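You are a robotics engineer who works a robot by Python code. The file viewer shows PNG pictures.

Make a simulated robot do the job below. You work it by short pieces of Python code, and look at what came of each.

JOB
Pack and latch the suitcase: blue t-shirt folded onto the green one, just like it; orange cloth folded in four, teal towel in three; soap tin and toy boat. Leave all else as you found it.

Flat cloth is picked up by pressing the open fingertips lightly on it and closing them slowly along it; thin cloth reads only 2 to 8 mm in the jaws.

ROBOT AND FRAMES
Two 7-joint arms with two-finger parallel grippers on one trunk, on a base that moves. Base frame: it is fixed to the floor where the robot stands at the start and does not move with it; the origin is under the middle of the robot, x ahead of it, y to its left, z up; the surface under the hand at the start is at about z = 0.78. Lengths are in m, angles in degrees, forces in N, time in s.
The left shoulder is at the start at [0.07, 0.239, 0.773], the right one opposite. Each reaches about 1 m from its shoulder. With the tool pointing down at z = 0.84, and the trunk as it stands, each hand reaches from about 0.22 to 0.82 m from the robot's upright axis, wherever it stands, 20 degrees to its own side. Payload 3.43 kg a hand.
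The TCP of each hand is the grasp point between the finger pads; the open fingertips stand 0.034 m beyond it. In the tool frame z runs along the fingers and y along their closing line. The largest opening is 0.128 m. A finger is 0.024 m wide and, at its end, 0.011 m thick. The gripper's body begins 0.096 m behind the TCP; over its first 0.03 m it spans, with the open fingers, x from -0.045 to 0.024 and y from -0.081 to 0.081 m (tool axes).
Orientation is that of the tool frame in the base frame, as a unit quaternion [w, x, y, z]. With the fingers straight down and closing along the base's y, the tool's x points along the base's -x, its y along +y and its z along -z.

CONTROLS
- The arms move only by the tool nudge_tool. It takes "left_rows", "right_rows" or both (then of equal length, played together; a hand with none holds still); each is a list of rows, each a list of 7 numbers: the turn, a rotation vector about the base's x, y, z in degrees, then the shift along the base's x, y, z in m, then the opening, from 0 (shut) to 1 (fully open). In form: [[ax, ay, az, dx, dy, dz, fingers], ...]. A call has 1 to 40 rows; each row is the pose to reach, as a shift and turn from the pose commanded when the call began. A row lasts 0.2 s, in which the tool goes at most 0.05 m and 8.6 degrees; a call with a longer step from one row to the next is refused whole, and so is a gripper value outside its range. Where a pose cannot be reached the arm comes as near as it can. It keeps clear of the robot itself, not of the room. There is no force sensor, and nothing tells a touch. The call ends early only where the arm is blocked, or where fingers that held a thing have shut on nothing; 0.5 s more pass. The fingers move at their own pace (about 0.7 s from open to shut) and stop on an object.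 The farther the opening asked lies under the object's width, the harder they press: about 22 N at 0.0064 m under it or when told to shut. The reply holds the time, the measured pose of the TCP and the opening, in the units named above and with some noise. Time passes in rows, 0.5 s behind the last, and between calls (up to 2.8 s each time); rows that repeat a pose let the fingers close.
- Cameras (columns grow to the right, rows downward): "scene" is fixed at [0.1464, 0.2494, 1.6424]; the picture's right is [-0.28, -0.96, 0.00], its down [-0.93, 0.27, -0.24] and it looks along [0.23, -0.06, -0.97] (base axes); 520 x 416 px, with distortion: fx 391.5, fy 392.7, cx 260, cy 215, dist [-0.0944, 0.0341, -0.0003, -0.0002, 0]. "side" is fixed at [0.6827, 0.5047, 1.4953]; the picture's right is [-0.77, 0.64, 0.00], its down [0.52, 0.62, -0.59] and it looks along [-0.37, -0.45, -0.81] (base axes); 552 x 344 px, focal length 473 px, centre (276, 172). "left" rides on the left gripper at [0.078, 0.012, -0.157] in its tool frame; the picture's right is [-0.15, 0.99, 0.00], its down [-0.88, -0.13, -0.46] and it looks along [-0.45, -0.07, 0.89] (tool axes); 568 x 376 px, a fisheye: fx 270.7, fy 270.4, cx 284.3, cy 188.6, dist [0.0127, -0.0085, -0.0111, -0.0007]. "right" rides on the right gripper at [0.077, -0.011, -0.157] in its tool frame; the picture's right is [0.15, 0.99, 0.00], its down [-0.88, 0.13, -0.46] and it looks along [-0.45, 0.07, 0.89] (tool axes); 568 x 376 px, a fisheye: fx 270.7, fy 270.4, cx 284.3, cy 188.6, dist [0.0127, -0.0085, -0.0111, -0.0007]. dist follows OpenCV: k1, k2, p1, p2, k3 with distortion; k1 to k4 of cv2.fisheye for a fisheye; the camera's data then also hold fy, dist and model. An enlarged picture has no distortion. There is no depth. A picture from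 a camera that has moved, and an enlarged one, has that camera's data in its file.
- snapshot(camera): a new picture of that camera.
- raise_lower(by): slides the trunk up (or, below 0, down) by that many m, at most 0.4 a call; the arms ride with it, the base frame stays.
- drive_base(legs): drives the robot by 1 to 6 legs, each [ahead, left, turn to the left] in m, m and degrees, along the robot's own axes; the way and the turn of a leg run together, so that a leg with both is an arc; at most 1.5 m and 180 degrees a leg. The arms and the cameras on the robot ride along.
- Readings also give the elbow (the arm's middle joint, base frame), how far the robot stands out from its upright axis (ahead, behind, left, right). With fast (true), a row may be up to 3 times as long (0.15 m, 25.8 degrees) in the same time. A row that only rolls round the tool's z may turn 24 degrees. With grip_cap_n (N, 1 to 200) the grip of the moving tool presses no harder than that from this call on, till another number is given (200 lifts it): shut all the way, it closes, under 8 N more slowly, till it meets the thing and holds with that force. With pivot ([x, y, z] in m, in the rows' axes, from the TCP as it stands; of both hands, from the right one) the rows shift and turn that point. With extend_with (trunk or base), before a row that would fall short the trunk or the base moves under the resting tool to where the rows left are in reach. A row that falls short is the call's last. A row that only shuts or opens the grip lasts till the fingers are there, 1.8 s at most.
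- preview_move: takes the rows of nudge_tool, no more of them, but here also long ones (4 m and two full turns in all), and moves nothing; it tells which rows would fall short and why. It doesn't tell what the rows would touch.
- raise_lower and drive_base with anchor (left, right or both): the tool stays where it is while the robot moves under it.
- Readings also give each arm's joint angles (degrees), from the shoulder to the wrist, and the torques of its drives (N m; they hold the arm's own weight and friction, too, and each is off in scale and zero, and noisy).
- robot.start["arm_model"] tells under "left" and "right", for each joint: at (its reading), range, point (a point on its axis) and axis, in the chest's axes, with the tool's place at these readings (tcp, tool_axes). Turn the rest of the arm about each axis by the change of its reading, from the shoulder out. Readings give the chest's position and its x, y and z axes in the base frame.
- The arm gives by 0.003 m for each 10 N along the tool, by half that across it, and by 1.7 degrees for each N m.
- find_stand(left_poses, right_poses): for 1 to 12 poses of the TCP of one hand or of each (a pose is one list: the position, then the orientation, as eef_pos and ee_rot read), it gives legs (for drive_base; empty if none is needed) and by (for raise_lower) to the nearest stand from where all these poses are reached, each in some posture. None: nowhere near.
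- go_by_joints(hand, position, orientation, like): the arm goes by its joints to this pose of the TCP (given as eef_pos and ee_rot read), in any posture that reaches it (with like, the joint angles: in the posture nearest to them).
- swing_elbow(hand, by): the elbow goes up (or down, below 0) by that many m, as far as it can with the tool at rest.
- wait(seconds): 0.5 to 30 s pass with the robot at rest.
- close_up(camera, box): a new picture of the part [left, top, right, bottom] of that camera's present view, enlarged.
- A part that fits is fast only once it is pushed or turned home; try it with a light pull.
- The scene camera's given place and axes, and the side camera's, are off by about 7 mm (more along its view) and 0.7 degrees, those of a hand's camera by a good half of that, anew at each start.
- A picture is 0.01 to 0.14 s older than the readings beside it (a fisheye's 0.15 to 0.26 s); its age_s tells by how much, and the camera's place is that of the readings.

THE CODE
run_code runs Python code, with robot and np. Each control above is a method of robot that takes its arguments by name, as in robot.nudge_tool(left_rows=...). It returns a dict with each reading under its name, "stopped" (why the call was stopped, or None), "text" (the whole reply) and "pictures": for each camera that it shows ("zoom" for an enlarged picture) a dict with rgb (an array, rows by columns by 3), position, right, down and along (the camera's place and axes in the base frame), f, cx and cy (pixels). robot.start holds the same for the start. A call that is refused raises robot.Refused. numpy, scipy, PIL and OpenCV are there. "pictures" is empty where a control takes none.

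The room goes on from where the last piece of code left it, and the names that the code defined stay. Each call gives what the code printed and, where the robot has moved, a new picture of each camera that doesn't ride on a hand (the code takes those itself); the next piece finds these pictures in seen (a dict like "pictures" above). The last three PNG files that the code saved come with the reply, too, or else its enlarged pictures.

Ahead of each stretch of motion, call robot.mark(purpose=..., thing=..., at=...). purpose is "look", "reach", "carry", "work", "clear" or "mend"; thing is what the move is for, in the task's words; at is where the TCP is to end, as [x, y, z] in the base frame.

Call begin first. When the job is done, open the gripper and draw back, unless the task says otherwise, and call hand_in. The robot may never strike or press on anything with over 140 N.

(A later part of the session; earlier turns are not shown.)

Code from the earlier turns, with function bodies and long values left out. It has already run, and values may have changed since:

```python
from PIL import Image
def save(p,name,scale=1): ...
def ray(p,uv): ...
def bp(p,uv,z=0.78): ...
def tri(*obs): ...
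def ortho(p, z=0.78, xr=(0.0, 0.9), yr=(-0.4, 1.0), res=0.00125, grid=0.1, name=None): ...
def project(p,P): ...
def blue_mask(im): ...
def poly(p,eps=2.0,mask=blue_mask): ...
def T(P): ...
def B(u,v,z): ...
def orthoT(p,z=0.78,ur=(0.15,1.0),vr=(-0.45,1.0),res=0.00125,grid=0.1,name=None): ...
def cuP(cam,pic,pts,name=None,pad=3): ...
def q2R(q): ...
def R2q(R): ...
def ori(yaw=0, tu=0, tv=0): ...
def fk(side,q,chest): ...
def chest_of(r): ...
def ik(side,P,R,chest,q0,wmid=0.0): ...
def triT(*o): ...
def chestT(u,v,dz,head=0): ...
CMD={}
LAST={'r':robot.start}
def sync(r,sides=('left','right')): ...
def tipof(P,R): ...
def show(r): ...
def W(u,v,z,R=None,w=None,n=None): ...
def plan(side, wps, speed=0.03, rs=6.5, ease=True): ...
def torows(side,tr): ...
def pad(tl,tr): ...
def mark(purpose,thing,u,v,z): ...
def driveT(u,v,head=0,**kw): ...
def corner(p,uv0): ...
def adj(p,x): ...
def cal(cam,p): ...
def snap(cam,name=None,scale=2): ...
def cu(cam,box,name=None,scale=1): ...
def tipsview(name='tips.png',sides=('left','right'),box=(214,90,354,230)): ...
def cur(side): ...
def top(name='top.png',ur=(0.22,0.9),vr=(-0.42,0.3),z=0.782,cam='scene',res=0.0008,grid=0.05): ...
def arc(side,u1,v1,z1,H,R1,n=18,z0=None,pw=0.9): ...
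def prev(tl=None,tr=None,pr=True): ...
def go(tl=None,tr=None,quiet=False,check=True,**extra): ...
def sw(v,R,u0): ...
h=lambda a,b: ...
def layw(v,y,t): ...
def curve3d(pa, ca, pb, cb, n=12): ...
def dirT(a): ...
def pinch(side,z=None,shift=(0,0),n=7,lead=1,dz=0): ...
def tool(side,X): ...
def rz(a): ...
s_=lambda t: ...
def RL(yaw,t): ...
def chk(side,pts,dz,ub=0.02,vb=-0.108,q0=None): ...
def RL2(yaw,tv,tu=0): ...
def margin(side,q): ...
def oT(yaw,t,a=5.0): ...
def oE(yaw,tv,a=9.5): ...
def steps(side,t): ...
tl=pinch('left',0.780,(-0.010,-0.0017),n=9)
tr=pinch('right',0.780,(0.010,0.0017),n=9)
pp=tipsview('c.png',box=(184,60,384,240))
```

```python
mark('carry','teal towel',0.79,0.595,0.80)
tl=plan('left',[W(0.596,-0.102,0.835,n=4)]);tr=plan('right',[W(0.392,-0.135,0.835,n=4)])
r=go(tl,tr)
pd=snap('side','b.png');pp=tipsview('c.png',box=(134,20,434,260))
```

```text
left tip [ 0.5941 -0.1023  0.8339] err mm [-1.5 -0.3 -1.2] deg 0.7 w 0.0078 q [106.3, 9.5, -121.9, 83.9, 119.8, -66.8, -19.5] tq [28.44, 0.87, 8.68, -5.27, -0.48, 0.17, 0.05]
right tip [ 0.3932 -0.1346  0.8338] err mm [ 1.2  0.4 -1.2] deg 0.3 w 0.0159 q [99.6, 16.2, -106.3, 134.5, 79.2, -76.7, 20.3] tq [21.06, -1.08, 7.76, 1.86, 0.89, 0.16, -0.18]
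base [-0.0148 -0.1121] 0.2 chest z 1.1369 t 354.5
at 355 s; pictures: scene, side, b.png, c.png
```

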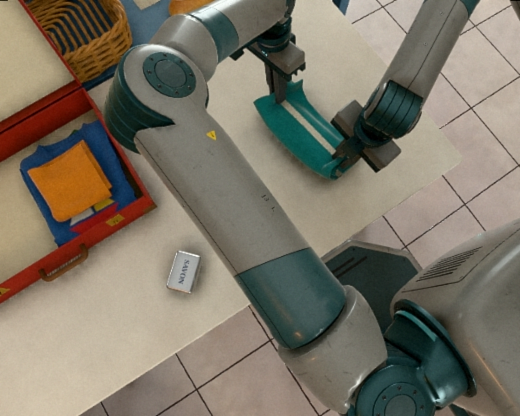

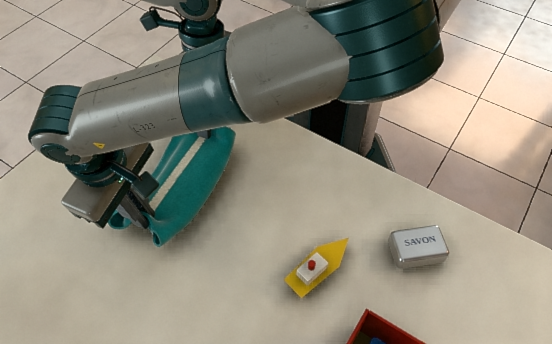

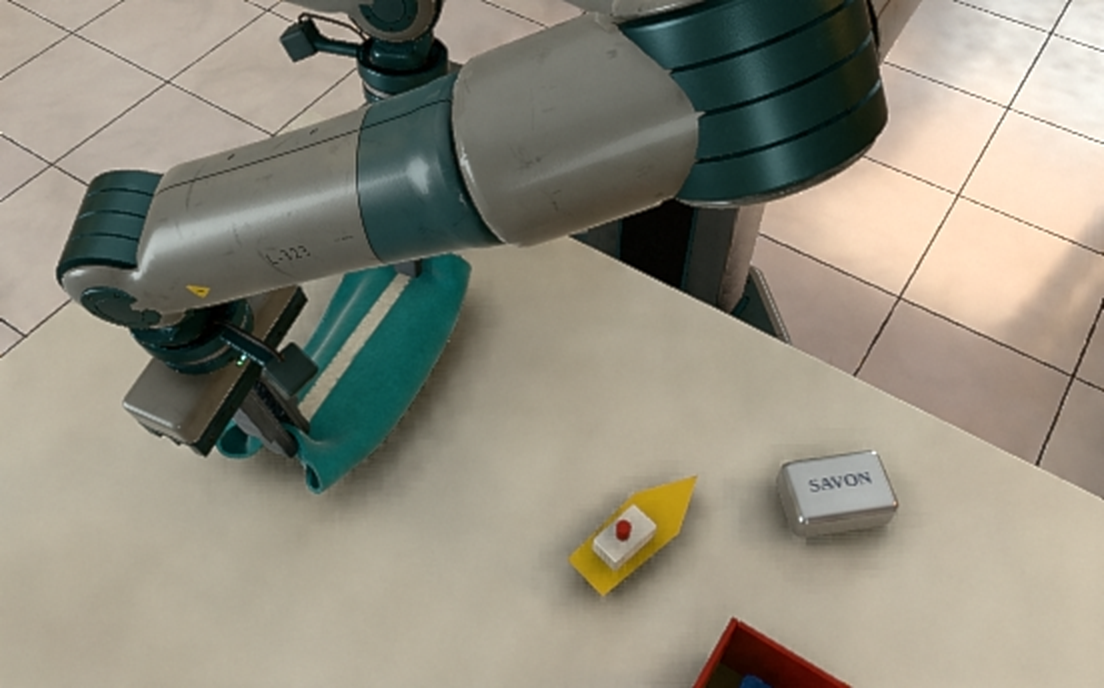

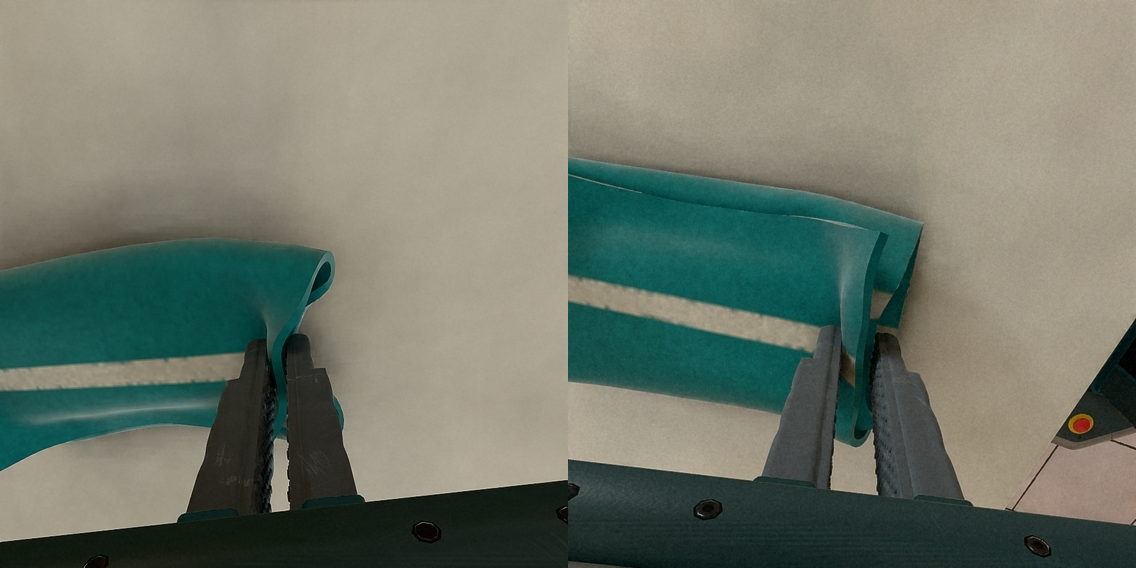

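```python
tl=plan('left',[W(0.615,-0.07,0.90,oE(-90,3,5),n=4),W(0.66,0.005,0.95,oE(-90,-5,0),n=5)])
tr=plan('right',[W(0.4135,-0.088,0.90,oE(90,-9,5),n=4),W(0.458,0.005,0.95,oE(90,-11,0),n=5)])
r=go(tl,tr)
r=driveT(0.04,0.475,0)
pl=snap('left','a.png');pr_=snap('right','b.png')
```

```text
left tip [0.6598 0.006  0.9497] err mm [-0.1  1.1 -0.3] deg 0.3 w 0.0075 q [117.9, 21.4, -121.8, 89.0, 113.3, -69.0, -32.8] tq [26.07, -0.93, 9.27, -5.83, -0.69, 0.43, -0.01]
right tip [0.4584 0.0063 0.949 ] err mm [ 0.4  1.3 -1. ] deg 0.1 w 0.0159 q [108.9, 0.3, -95.9, 108.8, 95.4, -82.0, 17.7] tq [22.67, 2.5, 9.38, -0.97, 0.45, 0.15, -0.11]
base [-0.0148 -0.1121] 0.2 chest z 1.137 t 357.0
left tip [0.7183 0.5833 0.9492] err mm [0. 0. 0.] deg 0.0 w 0.0075 q [117.8, 21.3, -121.8, 89.1, 113.2, -69.0, -32.6] tq [26.15, -0.43, 8.44, -4.98, -0.63, 0.46, -0.03]
right tip [0.5175 0.5854 0.9492] err mm [0. 0. 0.] deg 0.0 w 0.0159 q [108.9, 0.5, -95.9, 109.0, 95.4, -82.0, 17.7] tq [21.92, 1.05, 9.25, -1.5, 0.47, 0.05, -0.17]
base [0.041  0.4738] -0.3 chest z 1.137 t 360.8
at 361 s; pictures: scene, side, a.png, b.png
```

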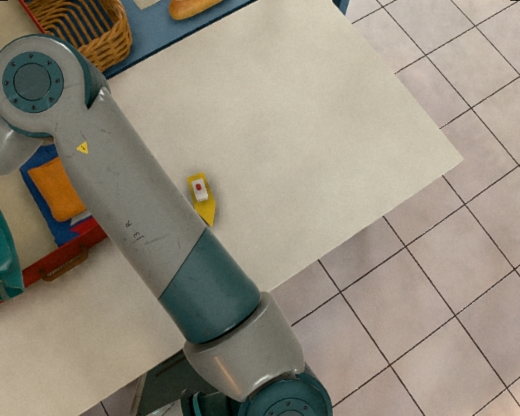

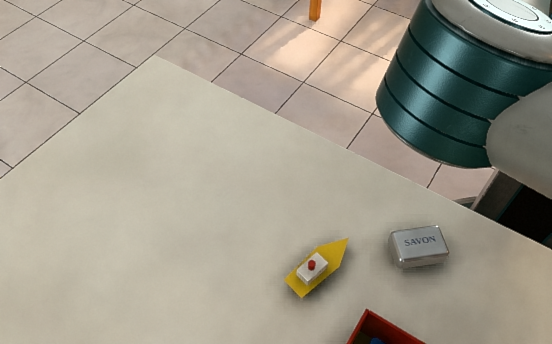

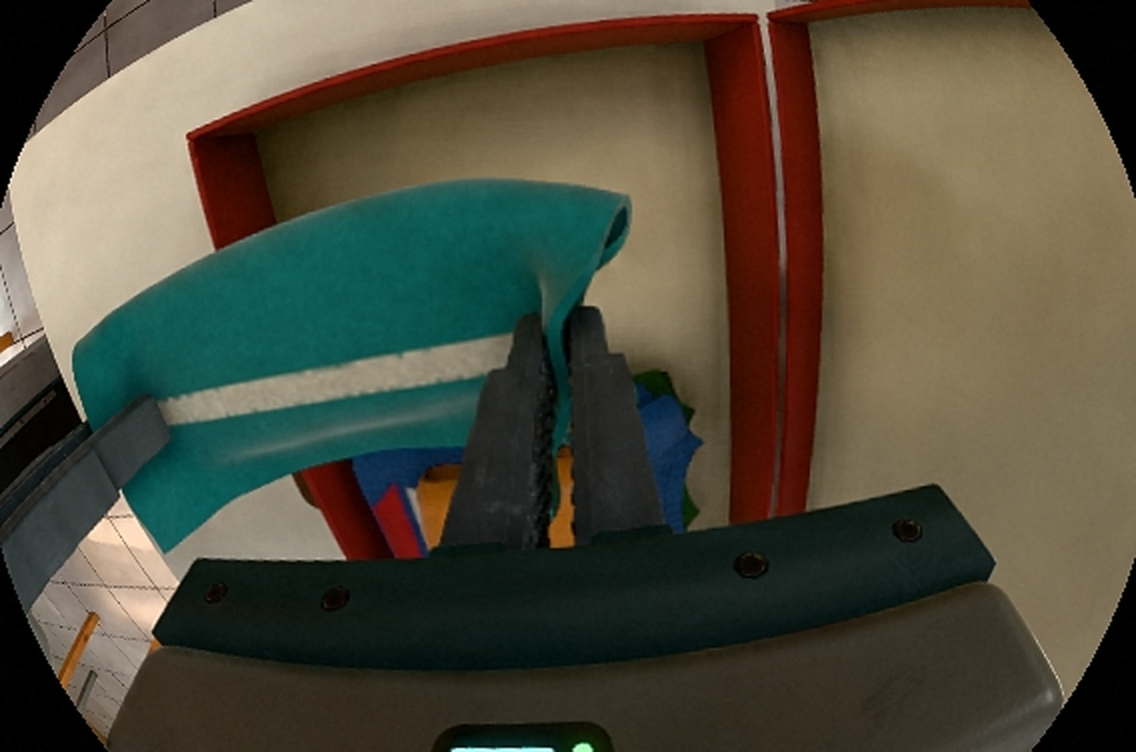

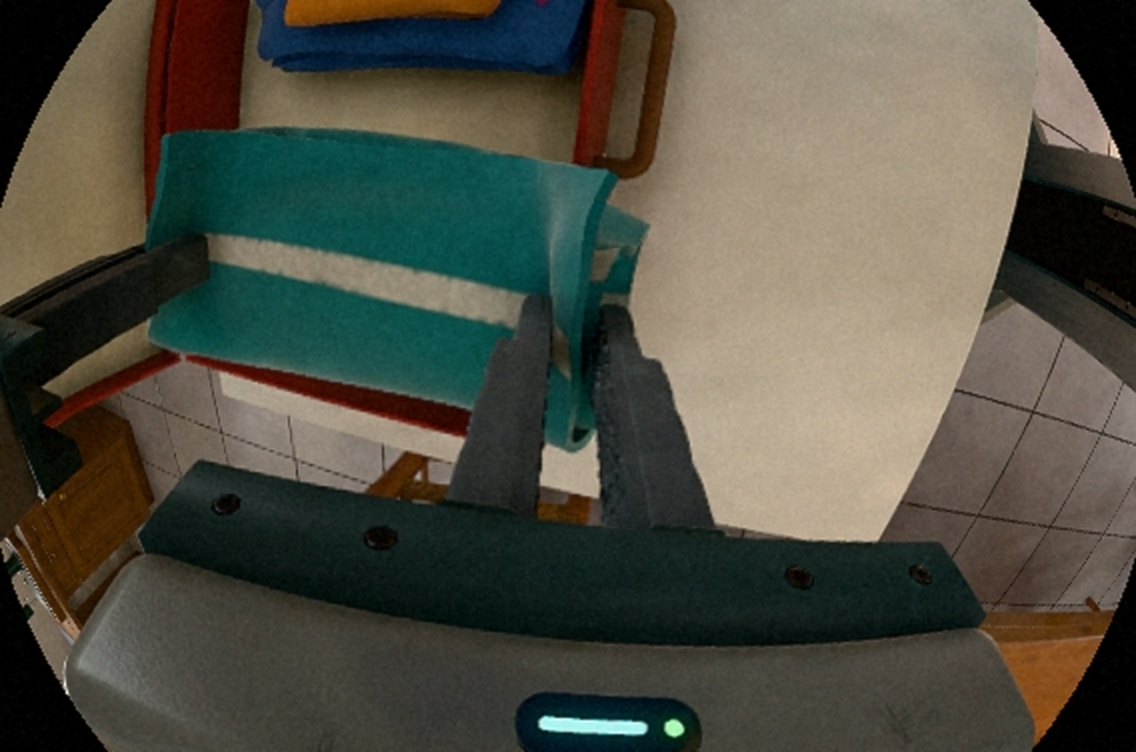

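```python
for px,z in (((258,135),0.787),((708,42),0.787),((190,137),0.868),((757,20),0.862),((668,372),0.80),((360,455),0.82)): print(T(bp(pl,h(*px),z)))
for px,z in (((275,68),0.80),((565,72),0.80),((241,100),0.787),((580,130),0.868)): print('R',T(bp(pr_,h(*px),z)))
print(triT((pl,h(628,200)),(pr_,h(152,340))))
print(triT((pl,h(167,553)),(pr_,h(615,175))))
print(triT((pl,h(76,348)),(pr_,h(578,448))))
```

```text
[0.5426 0.7047 0.787 ]
[0.8398 0.7089 0.787 ]
[0.541  0.7089 0.868 ]
[0.8417 0.7114 0.862 ]
[0.7875 0.4878 0.8   ]
[0.5608 0.4736 0.82  ]
R [0.7897 0.4799 0.8   ]
R [0.5666 0.4796 0.8   ]
R [0.838  0.5034 0.787 ]
R [0.5401 0.5137 0.868 ]
(array([0.7469, 0.6345, 0.9592]), [0.0034, 0.0034])
(array([0.5083, 0.5252, 0.9733]), [0.0013, 0.0013])
(array([0.5058, 0.6316, 0.9601]), [0.0027, 0.0027])
at 361 s; pictures: none, as the robot has not moved
```

```python
tl=plan('left',[W(0.785,0.606,0.93,oE(-90,-5,0),n=4),W(0.792,0.607,0.87,n=3),W(0.792,0.607,0.815,n=4)])
tr=plan('right',[W(0.5845,0.606,0.93,oE(90,-9,0),n=4),W(0.591,0.607,0.87,n=3),W(0.591,0.607,0.815,n=4)])
r=go(tl,tr)
pl=snap('left','a.png');pr_=snap('right','b.png')
```

```text
left tip [0.791  0.6088 0.8146] err mm [-0.9  1.8 -0.4] deg 0.3 w 0.0075 q [103.2, 17.8, -124.9, 72.7, 108.7, -62.2, -41.4] tq [30.13, -0.85, 8.3, -4.21, -0.42, 0.52, 0.09]
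right tip [0.591  0.6084 0.8152] err mm [-0.2  1.5  0.1] deg 0.4 w 0.0159 q [96.0, -2.8, -105.3, 94.1, 85.2, -75.1, 7.6] tq [24.32, 0.24, 9.82, 0.75, 0.39, 0.02, -0.24]
base [0.041 0.474] -0.3 chest z 1.1378 t 364.1
at 364 s; pictures: scene, side, a.png, b.png
```

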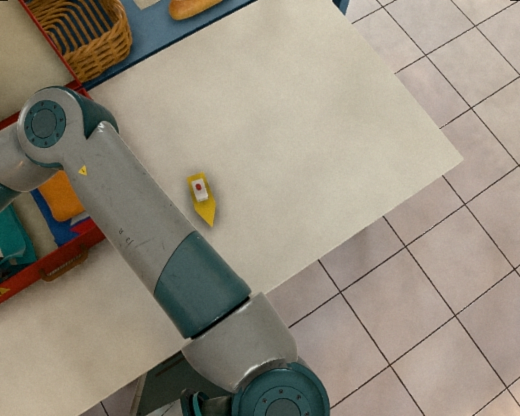

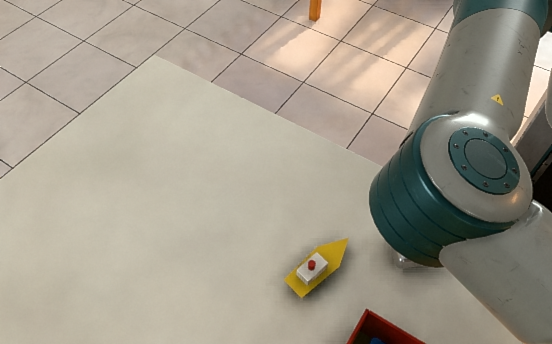

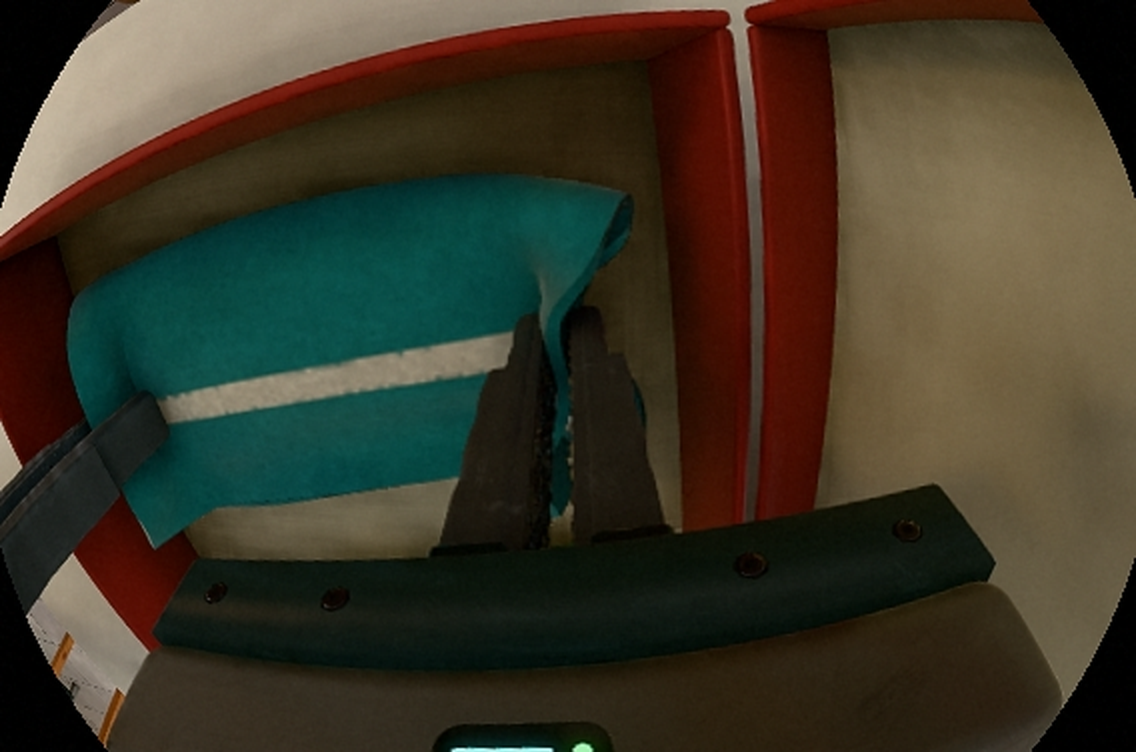

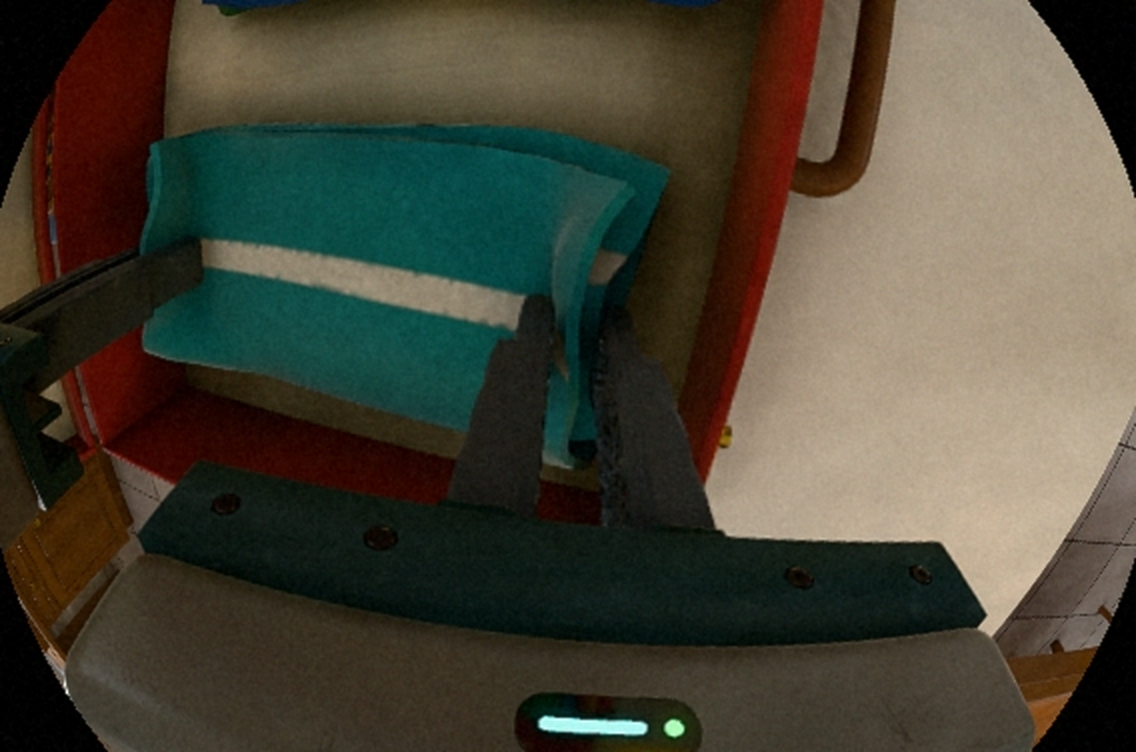

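```python
mark('clear','teal towel',0.77,0.61,0.92)
tl=plan('left',[W(0.792,0.607,0.798,oE(-90,-3,0),n=3),W(0.794,0.607,0.803,w=0.028,n=3),W(0.80,0.607,0.83,w=0.03,n=2),W(0.785,0.615,0.91,oE(-90,-8,0),w=0.034,n=3)])
tr=plan('right',[W(0.591,0.607,0.798,oE(90,-6,0),n=3),W(0.590,0.607,0.803,w=0.032,n=3),W(0.584,0.607,0.83,w=0.034,n=2),W(0.575,0.595,0.91,oE(90,-6,0),w=0.04,n=3)])
r=go(tl,tr)
pl=snap('left','a.png');pr_=snap('right','b.png')
```

```text
left tip [0.785  0.6167 0.91  ] err mm [0.1 1.9 0. ] deg 0.4 w 0.0348 q [112.2, 21.1, -123.3, 78.8, 110.1, -65.9, -40.0] tq [27.3, -2.42, 8.67, -4.47, -0.01, 0.16, 0.09]
right tip [0.5754 0.5956 0.9099] err mm [ 0.4  0.6 -0.1] deg 0.1 w 0.0396 q [103.1, 0.1, -98.3, 96.2, 96.0, -81.0, 4.7] tq [24.45, 2.11, 9.34, -1.78, -0.1, -0.1, -0.23]
base [0.041 0.474] -0.3 chest z 1.1366 t 367.9
at 368 s; pictures: scene, side, a.png, b.png
```

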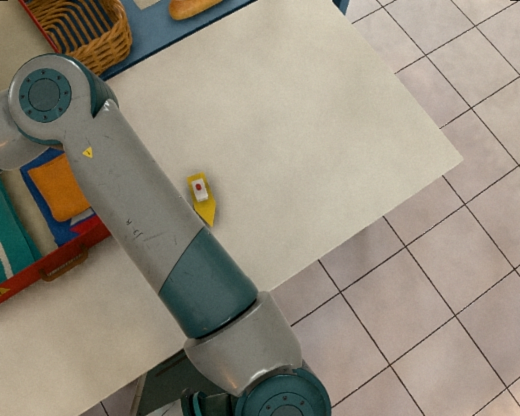

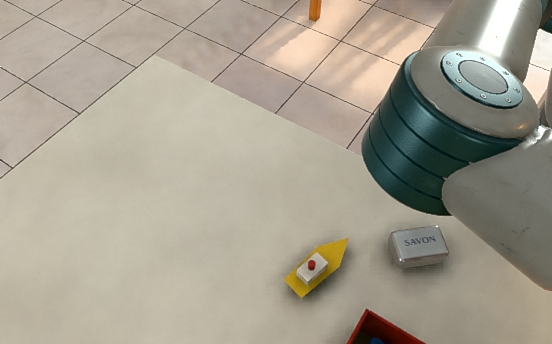

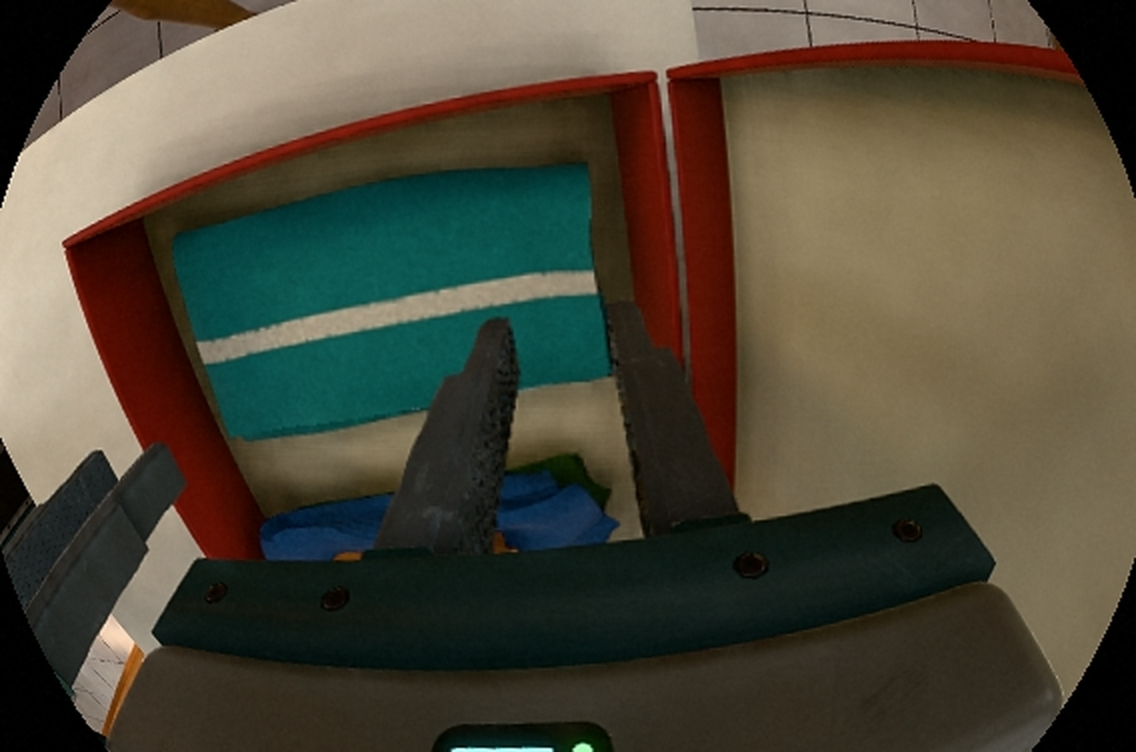

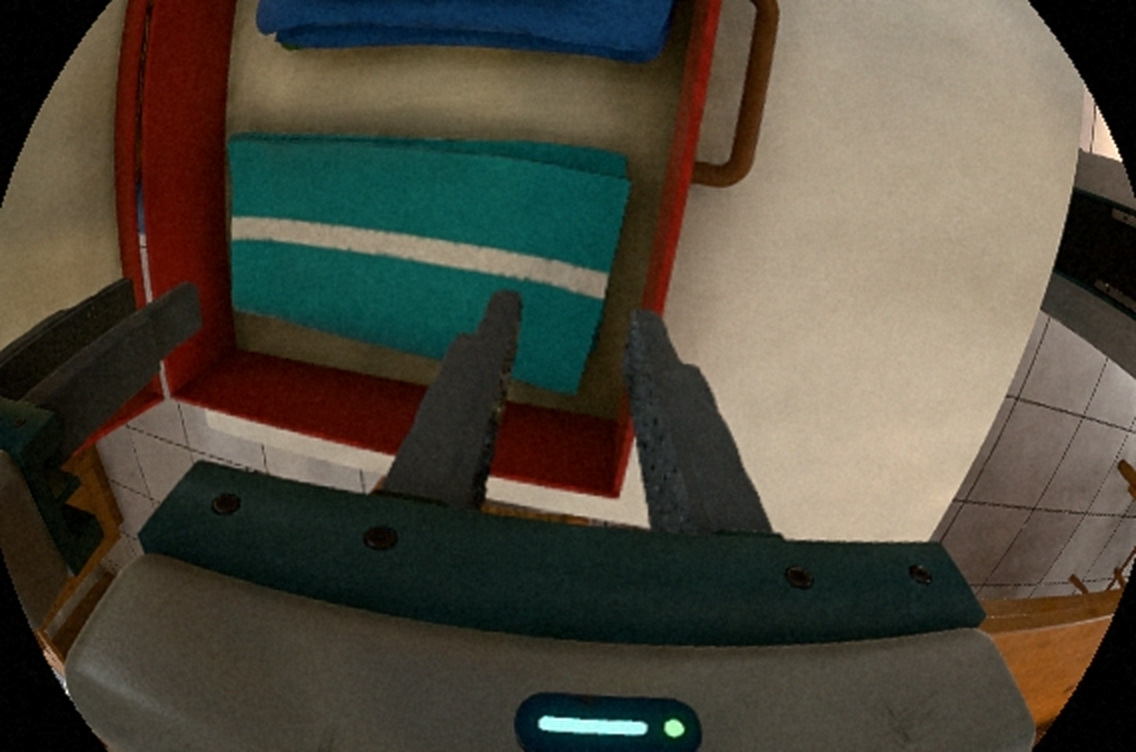

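```python
pz=cu('side',[270,210,470,320],'a.png',2)
pb=cu('scene',[160,160,250,240],'b.png',1)
s0=cal('scene',robot.start['pictures']['scene'])
im=Image.fromarray(s0['rgb'][150:310,140:240]).resize((600,960),Image.BICUBIC);im.save('c.png')
```

```text
at 368 s; pictures: a.png, b.png, c.png
```

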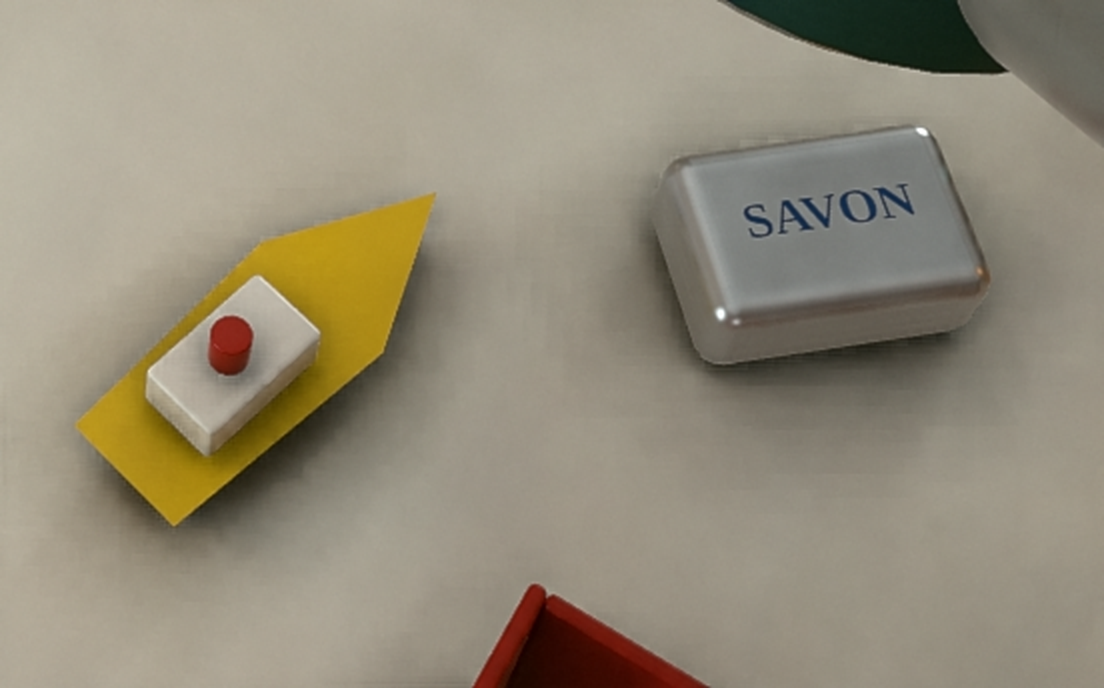

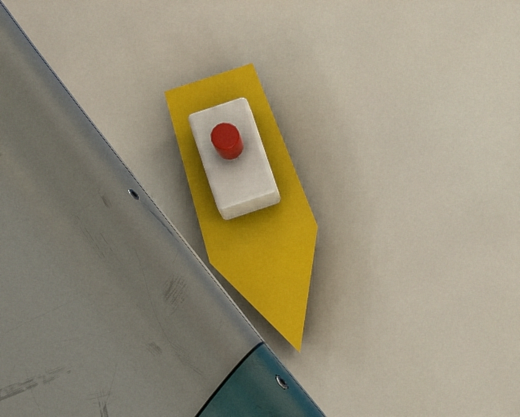

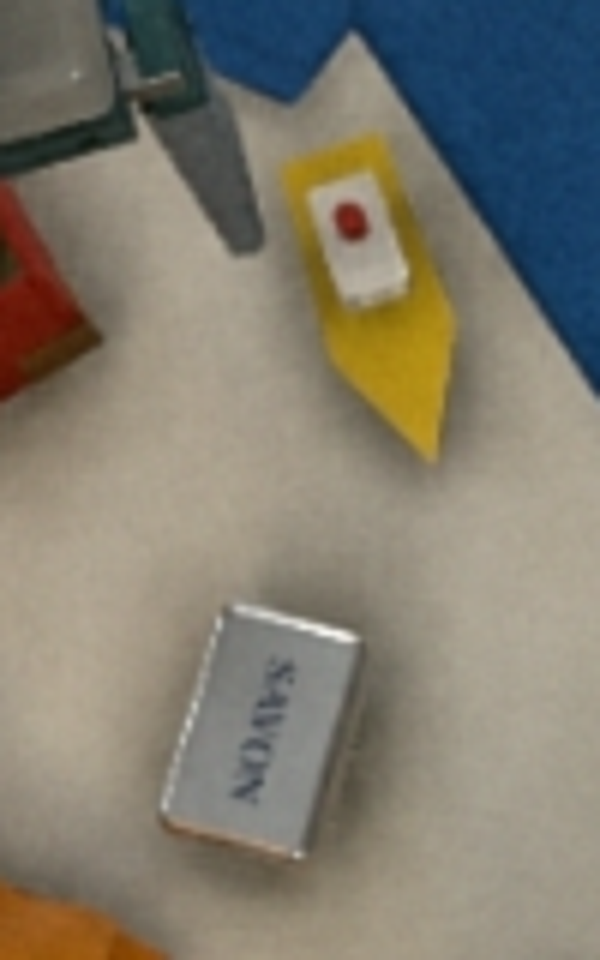

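```python
print('bow',triT((pz,h(435,193)),(pb,(301,350))))
print('stern R',triT((pz,h(77,426)),(pb,(253,64))))
print('stern L',triT((pz,h(175,526)),(pb,(165,92))))
print('mid R',triT((pz,h(262,240)),(pb,(317,226))))
print('mid L',triT((pz,h(384,351)),(pb,(210,263))))
print('funnel',triT((pz,h(231,331)),(pb,(225,137))))
print('cabin',triT((pz,h(258,276)),(pb,(278,192))))
def c6(x,y): return ((x+.5)/6-.5+140,(y+.5)/6-.5+150)
for a,b in (((672,160),(362,632)),((925,127),(303,858)),((987,280),(162,822)),((722,322),(226,605))):
    print('tin',triT((pz,h(*a)),(s0,c6(*b))))
```

```text
bow (array([0.4216, 0.1802, 0.7984]), [0.0009, 0.0009])
stern R (array([0.5422, 0.1316, 0.7981]), [0.001, 0.001])
stern L (array([0.5517, 0.1702, 0.7985]), [0.0009, 0.0009])
mid R (array([0.4641, 0.1459, 0.7995]), [0.0005, 0.0005])
mid L (array([0.4748, 0.1927, 0.7992]), [0.0007, 0.0007])
funnel (array([0.5078, 0.1598, 0.8317]), [0.0003, 0.0003])
cabin (array([0.4812, 0.1532, 0.8137]), [0.0009, 0.0009])
tin (array([0.3812, 0.2346, 0.813 ]), [0.0013, 0.0013])
tin (array([0.3258, 0.2925, 0.8077]), [0.0009, 0.0009])
tin (array([0.3631, 0.3273, 0.8078]), [0.0004, 0.0004])
tin (array([0.4172, 0.2698, 0.8073]), [0.0003, 0.0003])
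at 368 s; pictures: none, as the robot has not moved
```

```python
r=LAST['r'];print(T(np.array(r['left_elbow'])),T(np.array(r['right_elbow'])),r['stands out'])
for k,v_ in list(globals().items()):
    if isinstance(v_,dict) and 'rgb' in v_ and 'position' in v_:
        print(k,T(np.array(v_['position'])),T(np.array(v_['along'])),v_['rgb'].shape,round(v_['f']))
chk('left',[(0.372,0.281,0.79,ori(-46.6)),(0.615,0.607,0.81,ori(0))],0.365,0.041,0.474)
chk('right',[(0.372,0.281,0.79,ori(-46.6)),(0.615,0.607,0.81,ori(0)),(0.497,0.163,0.785,ori(-13)),(0.745,0.607,0.805,ori(0))],0.365,0.041,0.474)
chk('right',[(0.372,0.281,0.79,ori(133.4)),(0.615,0.607,0.81,ori(90)),(0.497,0.163,0.785,ori(167)),(0.745,0.607,0.805,ori(90))],0.365,0.041,0.474)
```

```text
[0.5033 0.8365 1.275 ] [0.5307 0.26   1.23  ] [0.79, 0.3, 0.46, 0.3]
S0 [0.2112 0.1975 1.6424] [ 0.199  -0.1265 -0.9718] (416, 520, 3) 392
D0 [0.7979 0.29   1.4953] [-0.4873 -0.3253 -0.8104] (344, 552, 3) 473
L0 [0.4306 0.2947 1.1517] [ 0.41   -0.1918 -0.8917] (376, 568, 3) 271
R0 [ 0.5185 -0.0778  1.1002] [ 0.4505 -0.0652 -0.8904] (376, 568, 3) 271
z1 [0.4306 0.2947 1.1517] [ 0.41   -0.1918 -0.8917] (568, 568, 3) 132
z2 [0.4306 0.2947 1.1517] [ 0.41   -0.1918 -0.8917] (568, 568, 3) 283
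z3 [0.2112 0.1975 1.6424] [ 0.199  -0.1265 -0.9718] (417, 520, 3) 950
zr [ 0.5185 -0.0778  1.1002] [ 0.4505 -0.0652 -0.8904] (568, 568, 3) 132
z4 [0.4306 0.2947 1.1517] [ 0.41   -0.1918 -0.8917] (568, 568, 3) 654
p [0.2125 0.1953 1.6345] [ 0.2041 -0.137  -0.9693] (417, 520, 3) 912
g1 [ 0.5185 -0.0778  1.1002] [ 0.4505 -0.0652 -0.8904] (568, 568, 3) 236
g2 [ 0.5185 -0.0778  1.1002] [ 0.4505 -0.0652 -0.8904] (568, 568, 3) 271
g3 [0.2112 0.1975 1.6424] [ 0.199  -0.1265 -0.9718] (417, 520, 3) 774
g4 [0.4306 0.2947 1.1517] [ 0.41   -0.1918 -0.8917] (568, 568, 3) 218
S1 [0.2112 0.1975 1.6424] [ 0.199  -0.1265 -0.9718] (416, 520, 3) 392
gs [0.2112 0.1975 1.6424] [ 0.199  -0.1265 -0.9718] (417, 520, 3) 1211
L1 [0.3426 0.3573 1.1513] [ 0.4468 -0.0675 -0.8921] (376, 568, 3) 271
R1 [0.5324 0.0255 1.0999] [ 0.4503  0.0649 -0.8905] (376, 568, 3) 271
oc [0.2112 0.1975 1.6424] [ 0.199  -0.1265 -0.9718] (417, 520, 3) 1478
Lw1 [0.3426 0.3573 1.1513] [ 0.4468 -0.0675 -0.8921] (568, 568, 3) 132
Rw1 [0.5324 0.0255 1.0999] [ 0.4503  0.0649 -0.8905] (568, 568, 3) 132
L2 [0.5931 0.1909 1.008 ] [ 0.4503 -0.065  -0.8906] (376, 568, 3) 271
R2 [0.2369 0.0796 1.0064] [ 0.451   0.0657 -0.8901] (376, 568, 3) 271
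S2 [0.2112 0.1975 1.6424] [ 0.199  -0.1265 -0.9718] (416, 520, 3) 392
D2 [0.7979 0.29   1.4953] [-0.4873 -0.3253 -0.8104] (344, 552, 3) 473
Lw2 [0.5931 0.1909 1.008 ] [ 0.4503 -0.065  -0.8906] (568, 568, 3) 132
Rw2 [0.2369 0.0796 1.0064] [ 0.451   0.0657 -0.8901] (568, 568, 3) 132
d [0.7937 0.2859 1.4904] [-0.4874 -0.3255 -0.8102] (344, 552, 3) 572
d2 [0.7937 0.2859 1.4904] [-0.4874 -0.3255 -0.8102] (344, 552, 3) 1912
c1 [0.7937 0.2859 1.4904] [-0.4874 -0.3255 -0.8102] (344, 552, 3) 2032
R3 [ 0.3721 -0.3138  1.0682] [ 0.4492  0.0634 -0.8912] (376, 568, 3) 271
Lp [0.4112 0.5325 1.3816] [-0.0613  0.0249 -0.9978] (376, 568, 3) 271
Rp [0.4444 0.2196 0.9843] [-0.0544  0.9949 -0.0854] (376, 568, 3) 271
sc [0.2125 0.1953 1.6345] [ 0.2041 -0.137  -0.9693] (417, 520, 3) 1139
gsc [0.2125 0.1953 1.6345] [ 0.2041 -0.137  -0.9693] (417, 520, 3) 1211
L2c [0.5915 0.1911 1.0018] [ 0.452  -0.0582 -0.8902] (376, 568, 3) 271
g1c [ 0.5194 -0.0778  1.0969] [ 0.4485 -0.0718 -0.8909] (568, 568, 3) 236
gg [0.2125 0.1953 1.6345] [ 0.2041 -0.137  -0.9693] (417, 520, 3) 1050
Lc [0.5145 0.5638 1.3198] [ 0.1697 -0.5217 -0.836 ] (376, 568, 3) 271
Rc [0.5119 0.2108 1.3213] [ 0.1727  0.5301 -0.8301] (376, 568, 3) 271
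o1 [0.2125 0.1953 1.6345] [ 0.2041 -0.137  -0.9693] (417, 520, 3) 1126
o2 [0.5815 0.5691 1.0875] [-0.0624 -0.5233 -0.8499] (568, 568, 3) 626
o3 [0.5809 0.2064 1.0892] [-0.0593  0.5304 -0.8458] (568, 568, 3) 768
o4 [0.7937 0.2859 1.4904] [-0.4874 -0.3255 -0.8102] (344, 552, 3) 1056
Sd [0.7937 0.2859 1.4904] [-0.4874 -0.3255 -0.8102] (344, 552, 3) 473
Lw [ 0.542  -0.0805  1.0308] [ 0.4439 -0.0852 -0.892 ] (568, 568, 3) 370
t1 [0.2125 0.1953 1.6345] [ 0.2041 -0.137  -0.9693] (417, 520, 3) 719
z2c [0.4291 0.2954 1.1455] [ 0.4135 -0.1859 -0.8913] (568, 568, 3) 283
Lw1c [0.3409 0.3575 1.1451] [ 0.4485 -0.0607 -0.8917] (568, 568, 3) 132
L1c [0.3409 0.3575 1.1451] [ 0.4485 -0.0607 -0.8917] (376, 568, 3) 271
L0c [0.4291 0.2954 1.1455] [ 0.4135 -0.1859 -0.8913] (376, 568, 3) 271
z1c [0.4291 0.2954 1.1455] [ 0.4135 -0.1859 -0.8913] (568, 568, 3) 132
tw [0.5279 0.5288 1.1107] [ 0.2175 -0.446  -0.8682] (568, 568, 3) 132
t2 [0.5279 0.5288 1.1107] [ 0.2175 -0.446  -0.8682] (568, 568, 3) 423
q1 [ 0.5085 -0.1168  0.9301] [ 0.7726  0.5515 -0.3145] (568, 568, 3) 934
q2 [0.6415 0.0197 1.4234] [-0.0602  0.0244 -0.9979] (568, 568, 3) 1040
q3 [0.2125 0.1953 1.6345] [ 0.2041 -0.137  -0.9693] (417, 520, 3) 755
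q3b [0.2125 0.1953 1.6345] [ 0.2041 -0.137  -0.9693] (417, 520, 3) 1230
ps [0.2125 0.1953 1.6345] [ 0.2041 -0.137  -0.9693] (417, 520, 3) 786
pd [0.7937 0.2859 1.4904] [-0.4874 -0.3255 -0.8102] (344, 552, 3) 473
pz [0.7937 0.2859 1.4904] [-0.4874 -0.3255 -0.8102] (344, 552, 3) 1304
pz2 [0.7937 0.2859 1.4904] [-0.4874 -0.3255 -0.8102] (344, 552, 3) 677
pr_ [0.5666 0.5188 1.0973] [ 0.0345  0.452  -0.8914] (376, 568, 3) 271
pS [0.2125 0.1953 1.6345] [ 0.2041 -0.137  -0.9693] (417, 520, 3) 639
pl [0.7711 0.6971 1.0947] [ 0.061  -0.4547 -0.8886] (376, 568, 3) 271
pb [0.2125 0.1953 1.6345] [ 0.2041 -0.137  -0.9693] (417, 520, 3) 2034
s0 [0.2125 0.1953 1.6345] [ 0.2041 -0.137  -0.9693] (416, 520, 3) 392
left (0.372, 0.281, 0.79) [  92.3  -14.4 -104.1  107.3   87.8  -75.1   75.2] 0.0
left (0.615, 0.607, 0.81) [  92.4   32.2 -102.7  105.4   89.1  -78.3   73.1] 0.0
right (0.372, 0.281, 0.79) [ 69.7  45.6 -84.5 144.   79.7 -96.4 144.1] 19.3
right (0.615, 0.607, 0.81) [ 84.8  -1.8 -92.2  79.6  85.4 -87.2  81.7] 0.0
right (0.497, 0.163, 0.785) [ 81.7  62.1 -94.9 127.9  79.5 -83.   79.6] 0.0
right (0.745, 0.607, 0.805) [ 84.3 -12.5 -90.5  40.6  85.9 -86.4  53.2] 0.0
right (0.372, 0.281, 0.79) [ 75.6  45.7 -91.5 144.   79.9 -91.5 -35. ] 19.3
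right (0.615, 0.607, 0.81) [ 85.6  -1.9 -93.4  79.6  86.4 -86.2  -8.3] 0.0
right (0.497, 0.163, 0.785) [  84.4   61.9  -98.2  127.9   79.9  -81.5 -100.1] 0.0
right (0.745, 0.607, 0.805) [ 84.5 -12.5 -91.   40.6  86.4 -86.2 -36.8] 0.0
at 368 s; pictures: none, as the robot has not moved
```

```python
mark('reach','soap tin and toy boat',0.372,0.281,0.786)
tl=plan('left',[W(0.72,0.63,0.93,ori(-88,0,-5),n=4),W(0.55,0.58,0.935,ori(-75),w=0.06,n=5),W(0.40,0.40,0.90,ori(-56),w=0.082,n=6),W(0.372,0.281,0.85,ori(-46.6),n=5)])
tr=plan('right',[W(0.555,0.48,0.93,ori(105,0,-3),n=4),W(0.525,0.29,0.925,ori(135),w=0.06,n=5),W(0.499,0.17,0.89,ori(163),w=0.072,n=6),W(0.497,0.163,0.85,ori(167),n=5)])
print(steps('left',tl),steps('right',tr),min(np.linalg.norm(a[0]-b[0]) for a,b in zip(tl,tr)))
prev(tl,tr)
r=go(tl,tr)
pp=tipsview('c.png',box=(164,60,404,280))
```

```text
3.1666666666666785 6.0292401785932555 0.17189822570346674
20 rows: every row is in reach
left tip [0.3713 0.2812 0.8499] err mm [-0.7  0.2 -0.1] deg 0.2 w 0.0819 q [119.3, -19.0, -112.7, 110.5, 109.2, -52.0, 71.0] tq [18.15, 6.95, 7.75, -3.21, 0.18, 0.07, 0.07]
right tip [0.4971 0.1632 0.8501] err mm [0.2 0.  0.1] deg 0.3 w 0.0714 q [95.5, 62.1, -99.6, 130.6, 88.9, -84.6, -99.1] tq [17.67, -2.47, 8.66, 0.44, 0.06, -0.11, -0.2]
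base [0.041 0.474] -0.3 chest z 1.1373 t 373.2
at 373 s; pictures: scene, side, c.png
```

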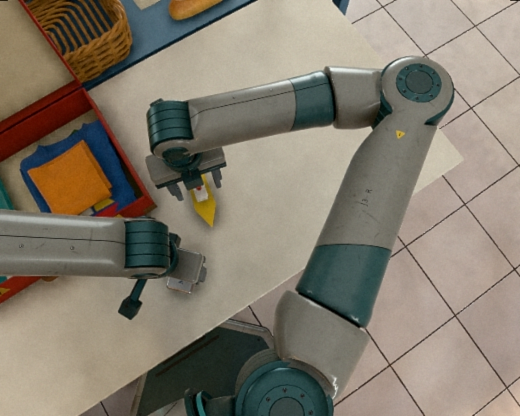

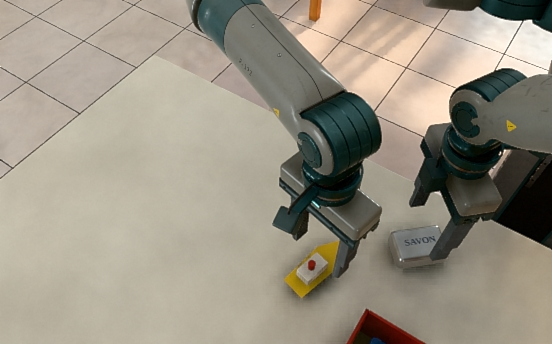

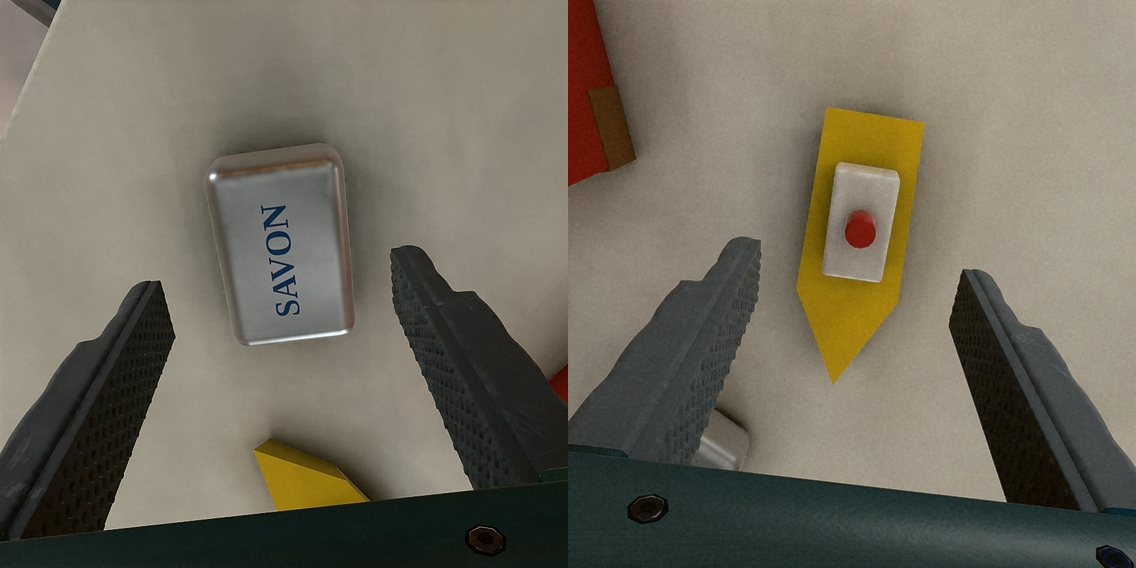

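```python
a=np.mean([T(bp(pp[0],p_,0.809)) for p_ in ((208,172),(340,160),(354,333),(238,345))],0);print('tin',a)
b=[T(bp(pp[1],(x-568,y),0.799)) for x,y in ((827,107),(924,122),(898,299),(797,288))];print('boat',np.mean(b,0))
tl=plan('left',[W(0.372,0.281,0.81,n=2),W(0.372,0.281,0.786,n=2),W(0.372,0.281,0.786,w=0.0,n=1),W(0.372,0.281,0.786,n=3)])
tr=plan('right',[W(0.499,0.162,0.81,n=2),W(0.499,0.162,0.785,n=2),W(0.499,0.162,0.785,w=0.0,n=1),W(0.499,0.162,0.785,n=3)])
r=go(tl,tr,grip_cap_n=11)
pp=tipsview('c.png',box=(164,60,404,280))
```

```text
tin [0.3725  0.28295 0.809  ]
boat [0.5119 0.1605 0.799 ]
left tip [0.3716 0.2812 0.7863] err mm [-0.3  0.1  0.3] deg 0.2 w 0.0576 q [103.8, -18.0, -112.6, 108.9, 94.6, -60.6, 76.9] tq [19.6, 2.68, 9.23, -1.61, 0.11, 0.1, 0.08]
right tip [0.4991 0.1621 0.7846] err mm [ 0.1 -0.1 -0.4] deg 0.4 w 0.0453 q [89.7, 61.2, -104.5, 128.8, 80.5, -78.4, -98.9] tq [17.5, 0.89, 8.31, 1.72, 0.08, -0.09, -0.24]
base [0.041 0.474] -0.3 chest z 1.1381 t 376.5
at 377 s; pictures: scene, side, c.png
```

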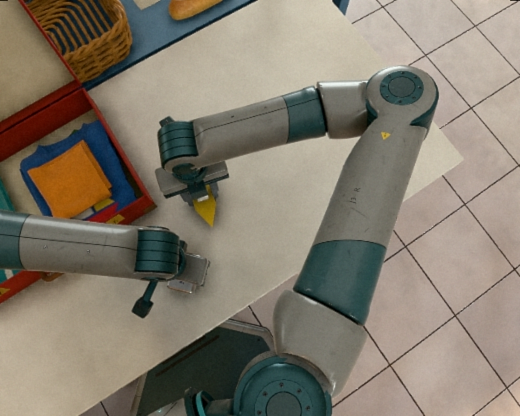

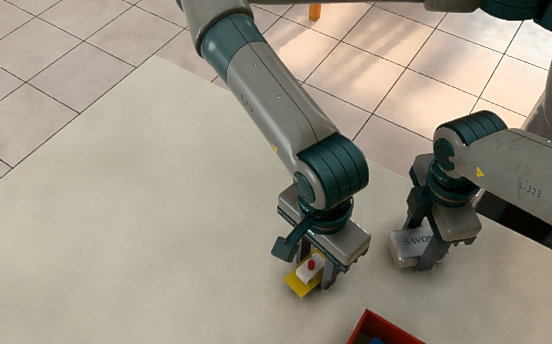

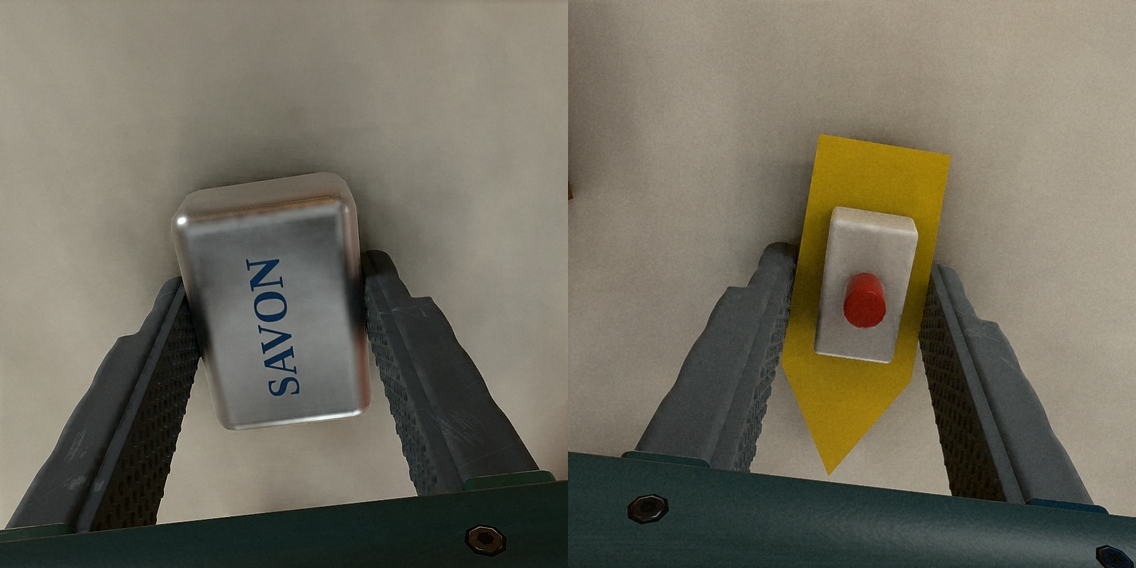

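```python
mark('carry','soap tin',0.63,0.607,0.805)
tl=plan('left',[W(0.376,0.29,0.85,n=3),W(0.45,0.43,0.915,ori(-62),n=6),W(0.60,0.585,0.915,ori(-86),n=7),W(0.63,0.607,0.85,ori(-90),n=3),W(0.63,0.607,0.805,n=4)])
tr=plan('right',[W(0.499,0.162,0.84,n=3),W(0.505,0.17,0.91,ori(160),n=6),W(0.57,0.25,0.925,ori(135),n=7),W(0.62,0.31,0.925,ori(120),n=7)])
r=go(tl,tr)
pl=snap('left','a.png')
```

```text
clock: 378.9
left_eef_pos: [0.307, 0.5318, 0.9481]
left_ee_rot: [-0.001, 0.381, 0.925, 0.0]
left_gripper_width: 0.0576
left_joint angles: [112.7, 8.0, -104.1, 121.9, 104.3, -69.6, 47.7]
left_joint torques: [21.98, 2.02, 9.14, -2.56, 0.07, 0.01, 0.09]
left_elbow: [0.285, 0.852, 1.296]
right_eef_pos: [0.4358, 0.3053, 0.9425]
right_ee_rot: [-0.002, 1.0, -0.029, -0.001]
right_gripper_width: 0.0255
right_joint angles: [102.3, 60.8, -97.5, 129.3, 96.6, -88.6, -92.7]
right_joint torques: [17.82, -3.72, 8.81, -0.65, 0.04, -0.07, -0.13]
right_elbow: [0.364, -0.026, 1.184]
left joints allow a turn about the tool's z of: [220.0, -170.0]
right joints allow a turn about the tool's z of: [260.0, -80.0]
trunk travel left (down, up): [-0.618, 0.322]
robot x, y, heading: [-0.0953, 0.4661, 16.2]
stands out: [0.56, 0.3, 0.34, 0.67]
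chest position: [-0.0872, 0.4642, 1.1374]
chest axes: [[0.9612, 0.2759, -0.0037], [-0.2759, 0.9612, 0.0021], [0.0041, -0.001, 1.0]]
stopped in row 9 (right hand): the held thing left the tool; the commanded pose is now the measured one
STOPPED: stopped in row 9 (right hand): the held thing left the tool; the commanded pose is now the measured one
left tip [0.4453 0.4228 0.9141] err mm [-184.6 -184.3  109.1] deg 28.7 w 0.0576 q [112.7, 8.0, -104.1, 121.9, 104.3, -69.6, 47.7] tq [21.98, 2.02, 9.14, -2.56, 0.07, 0.01, 0.09]
right tip [0.5045 0.1691 0.9085] err mm [-115.4 -141.   -16.5] deg 40.2 w 0.0255 q [102.3, 60.8, -97.5, 129.3, 96.6, -88.6, -92.7] tq [17.82, -3.72, 8.81, -0.65, 0.04, -0.07, -0.13]
base [0.041 0.474] -0.3 chest z 1.1374 t 378.9
Traceback (most recent call last):
  File "code126", line 5, in <module>
    r=go(tl,tr)
  File "code29", line 31, in go
    raise RuntimeError('move ended early')
RuntimeError: move ended early
at 379 s; pictures: scene, side
```

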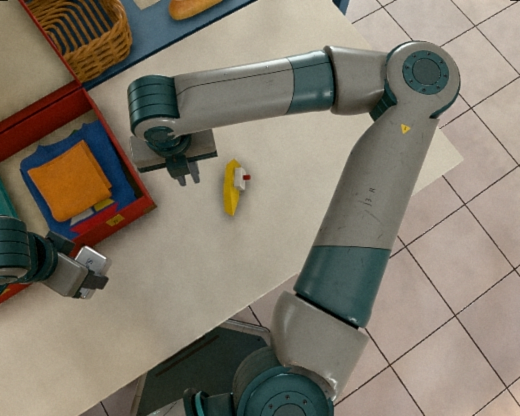

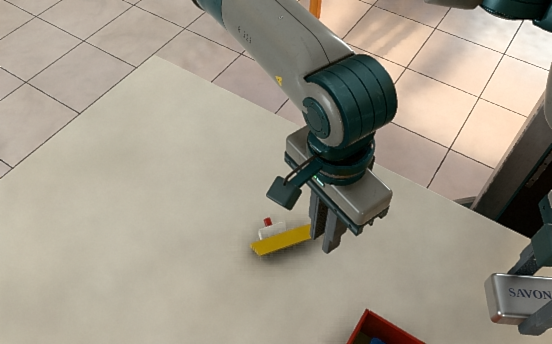

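```python
CMD['left']=(CMD['left'][0],CMD['left'][1],0.0)
pz=cu('side',[225,195,345,270],'a.png',2)
pb=cu('scene',[190,150,280,225],'b.png',2)
pr_=cu('right',[224,40,444,220],'c.png',1)
```

```text
at 380 s; pictures: a.png, b.png, c.png
```

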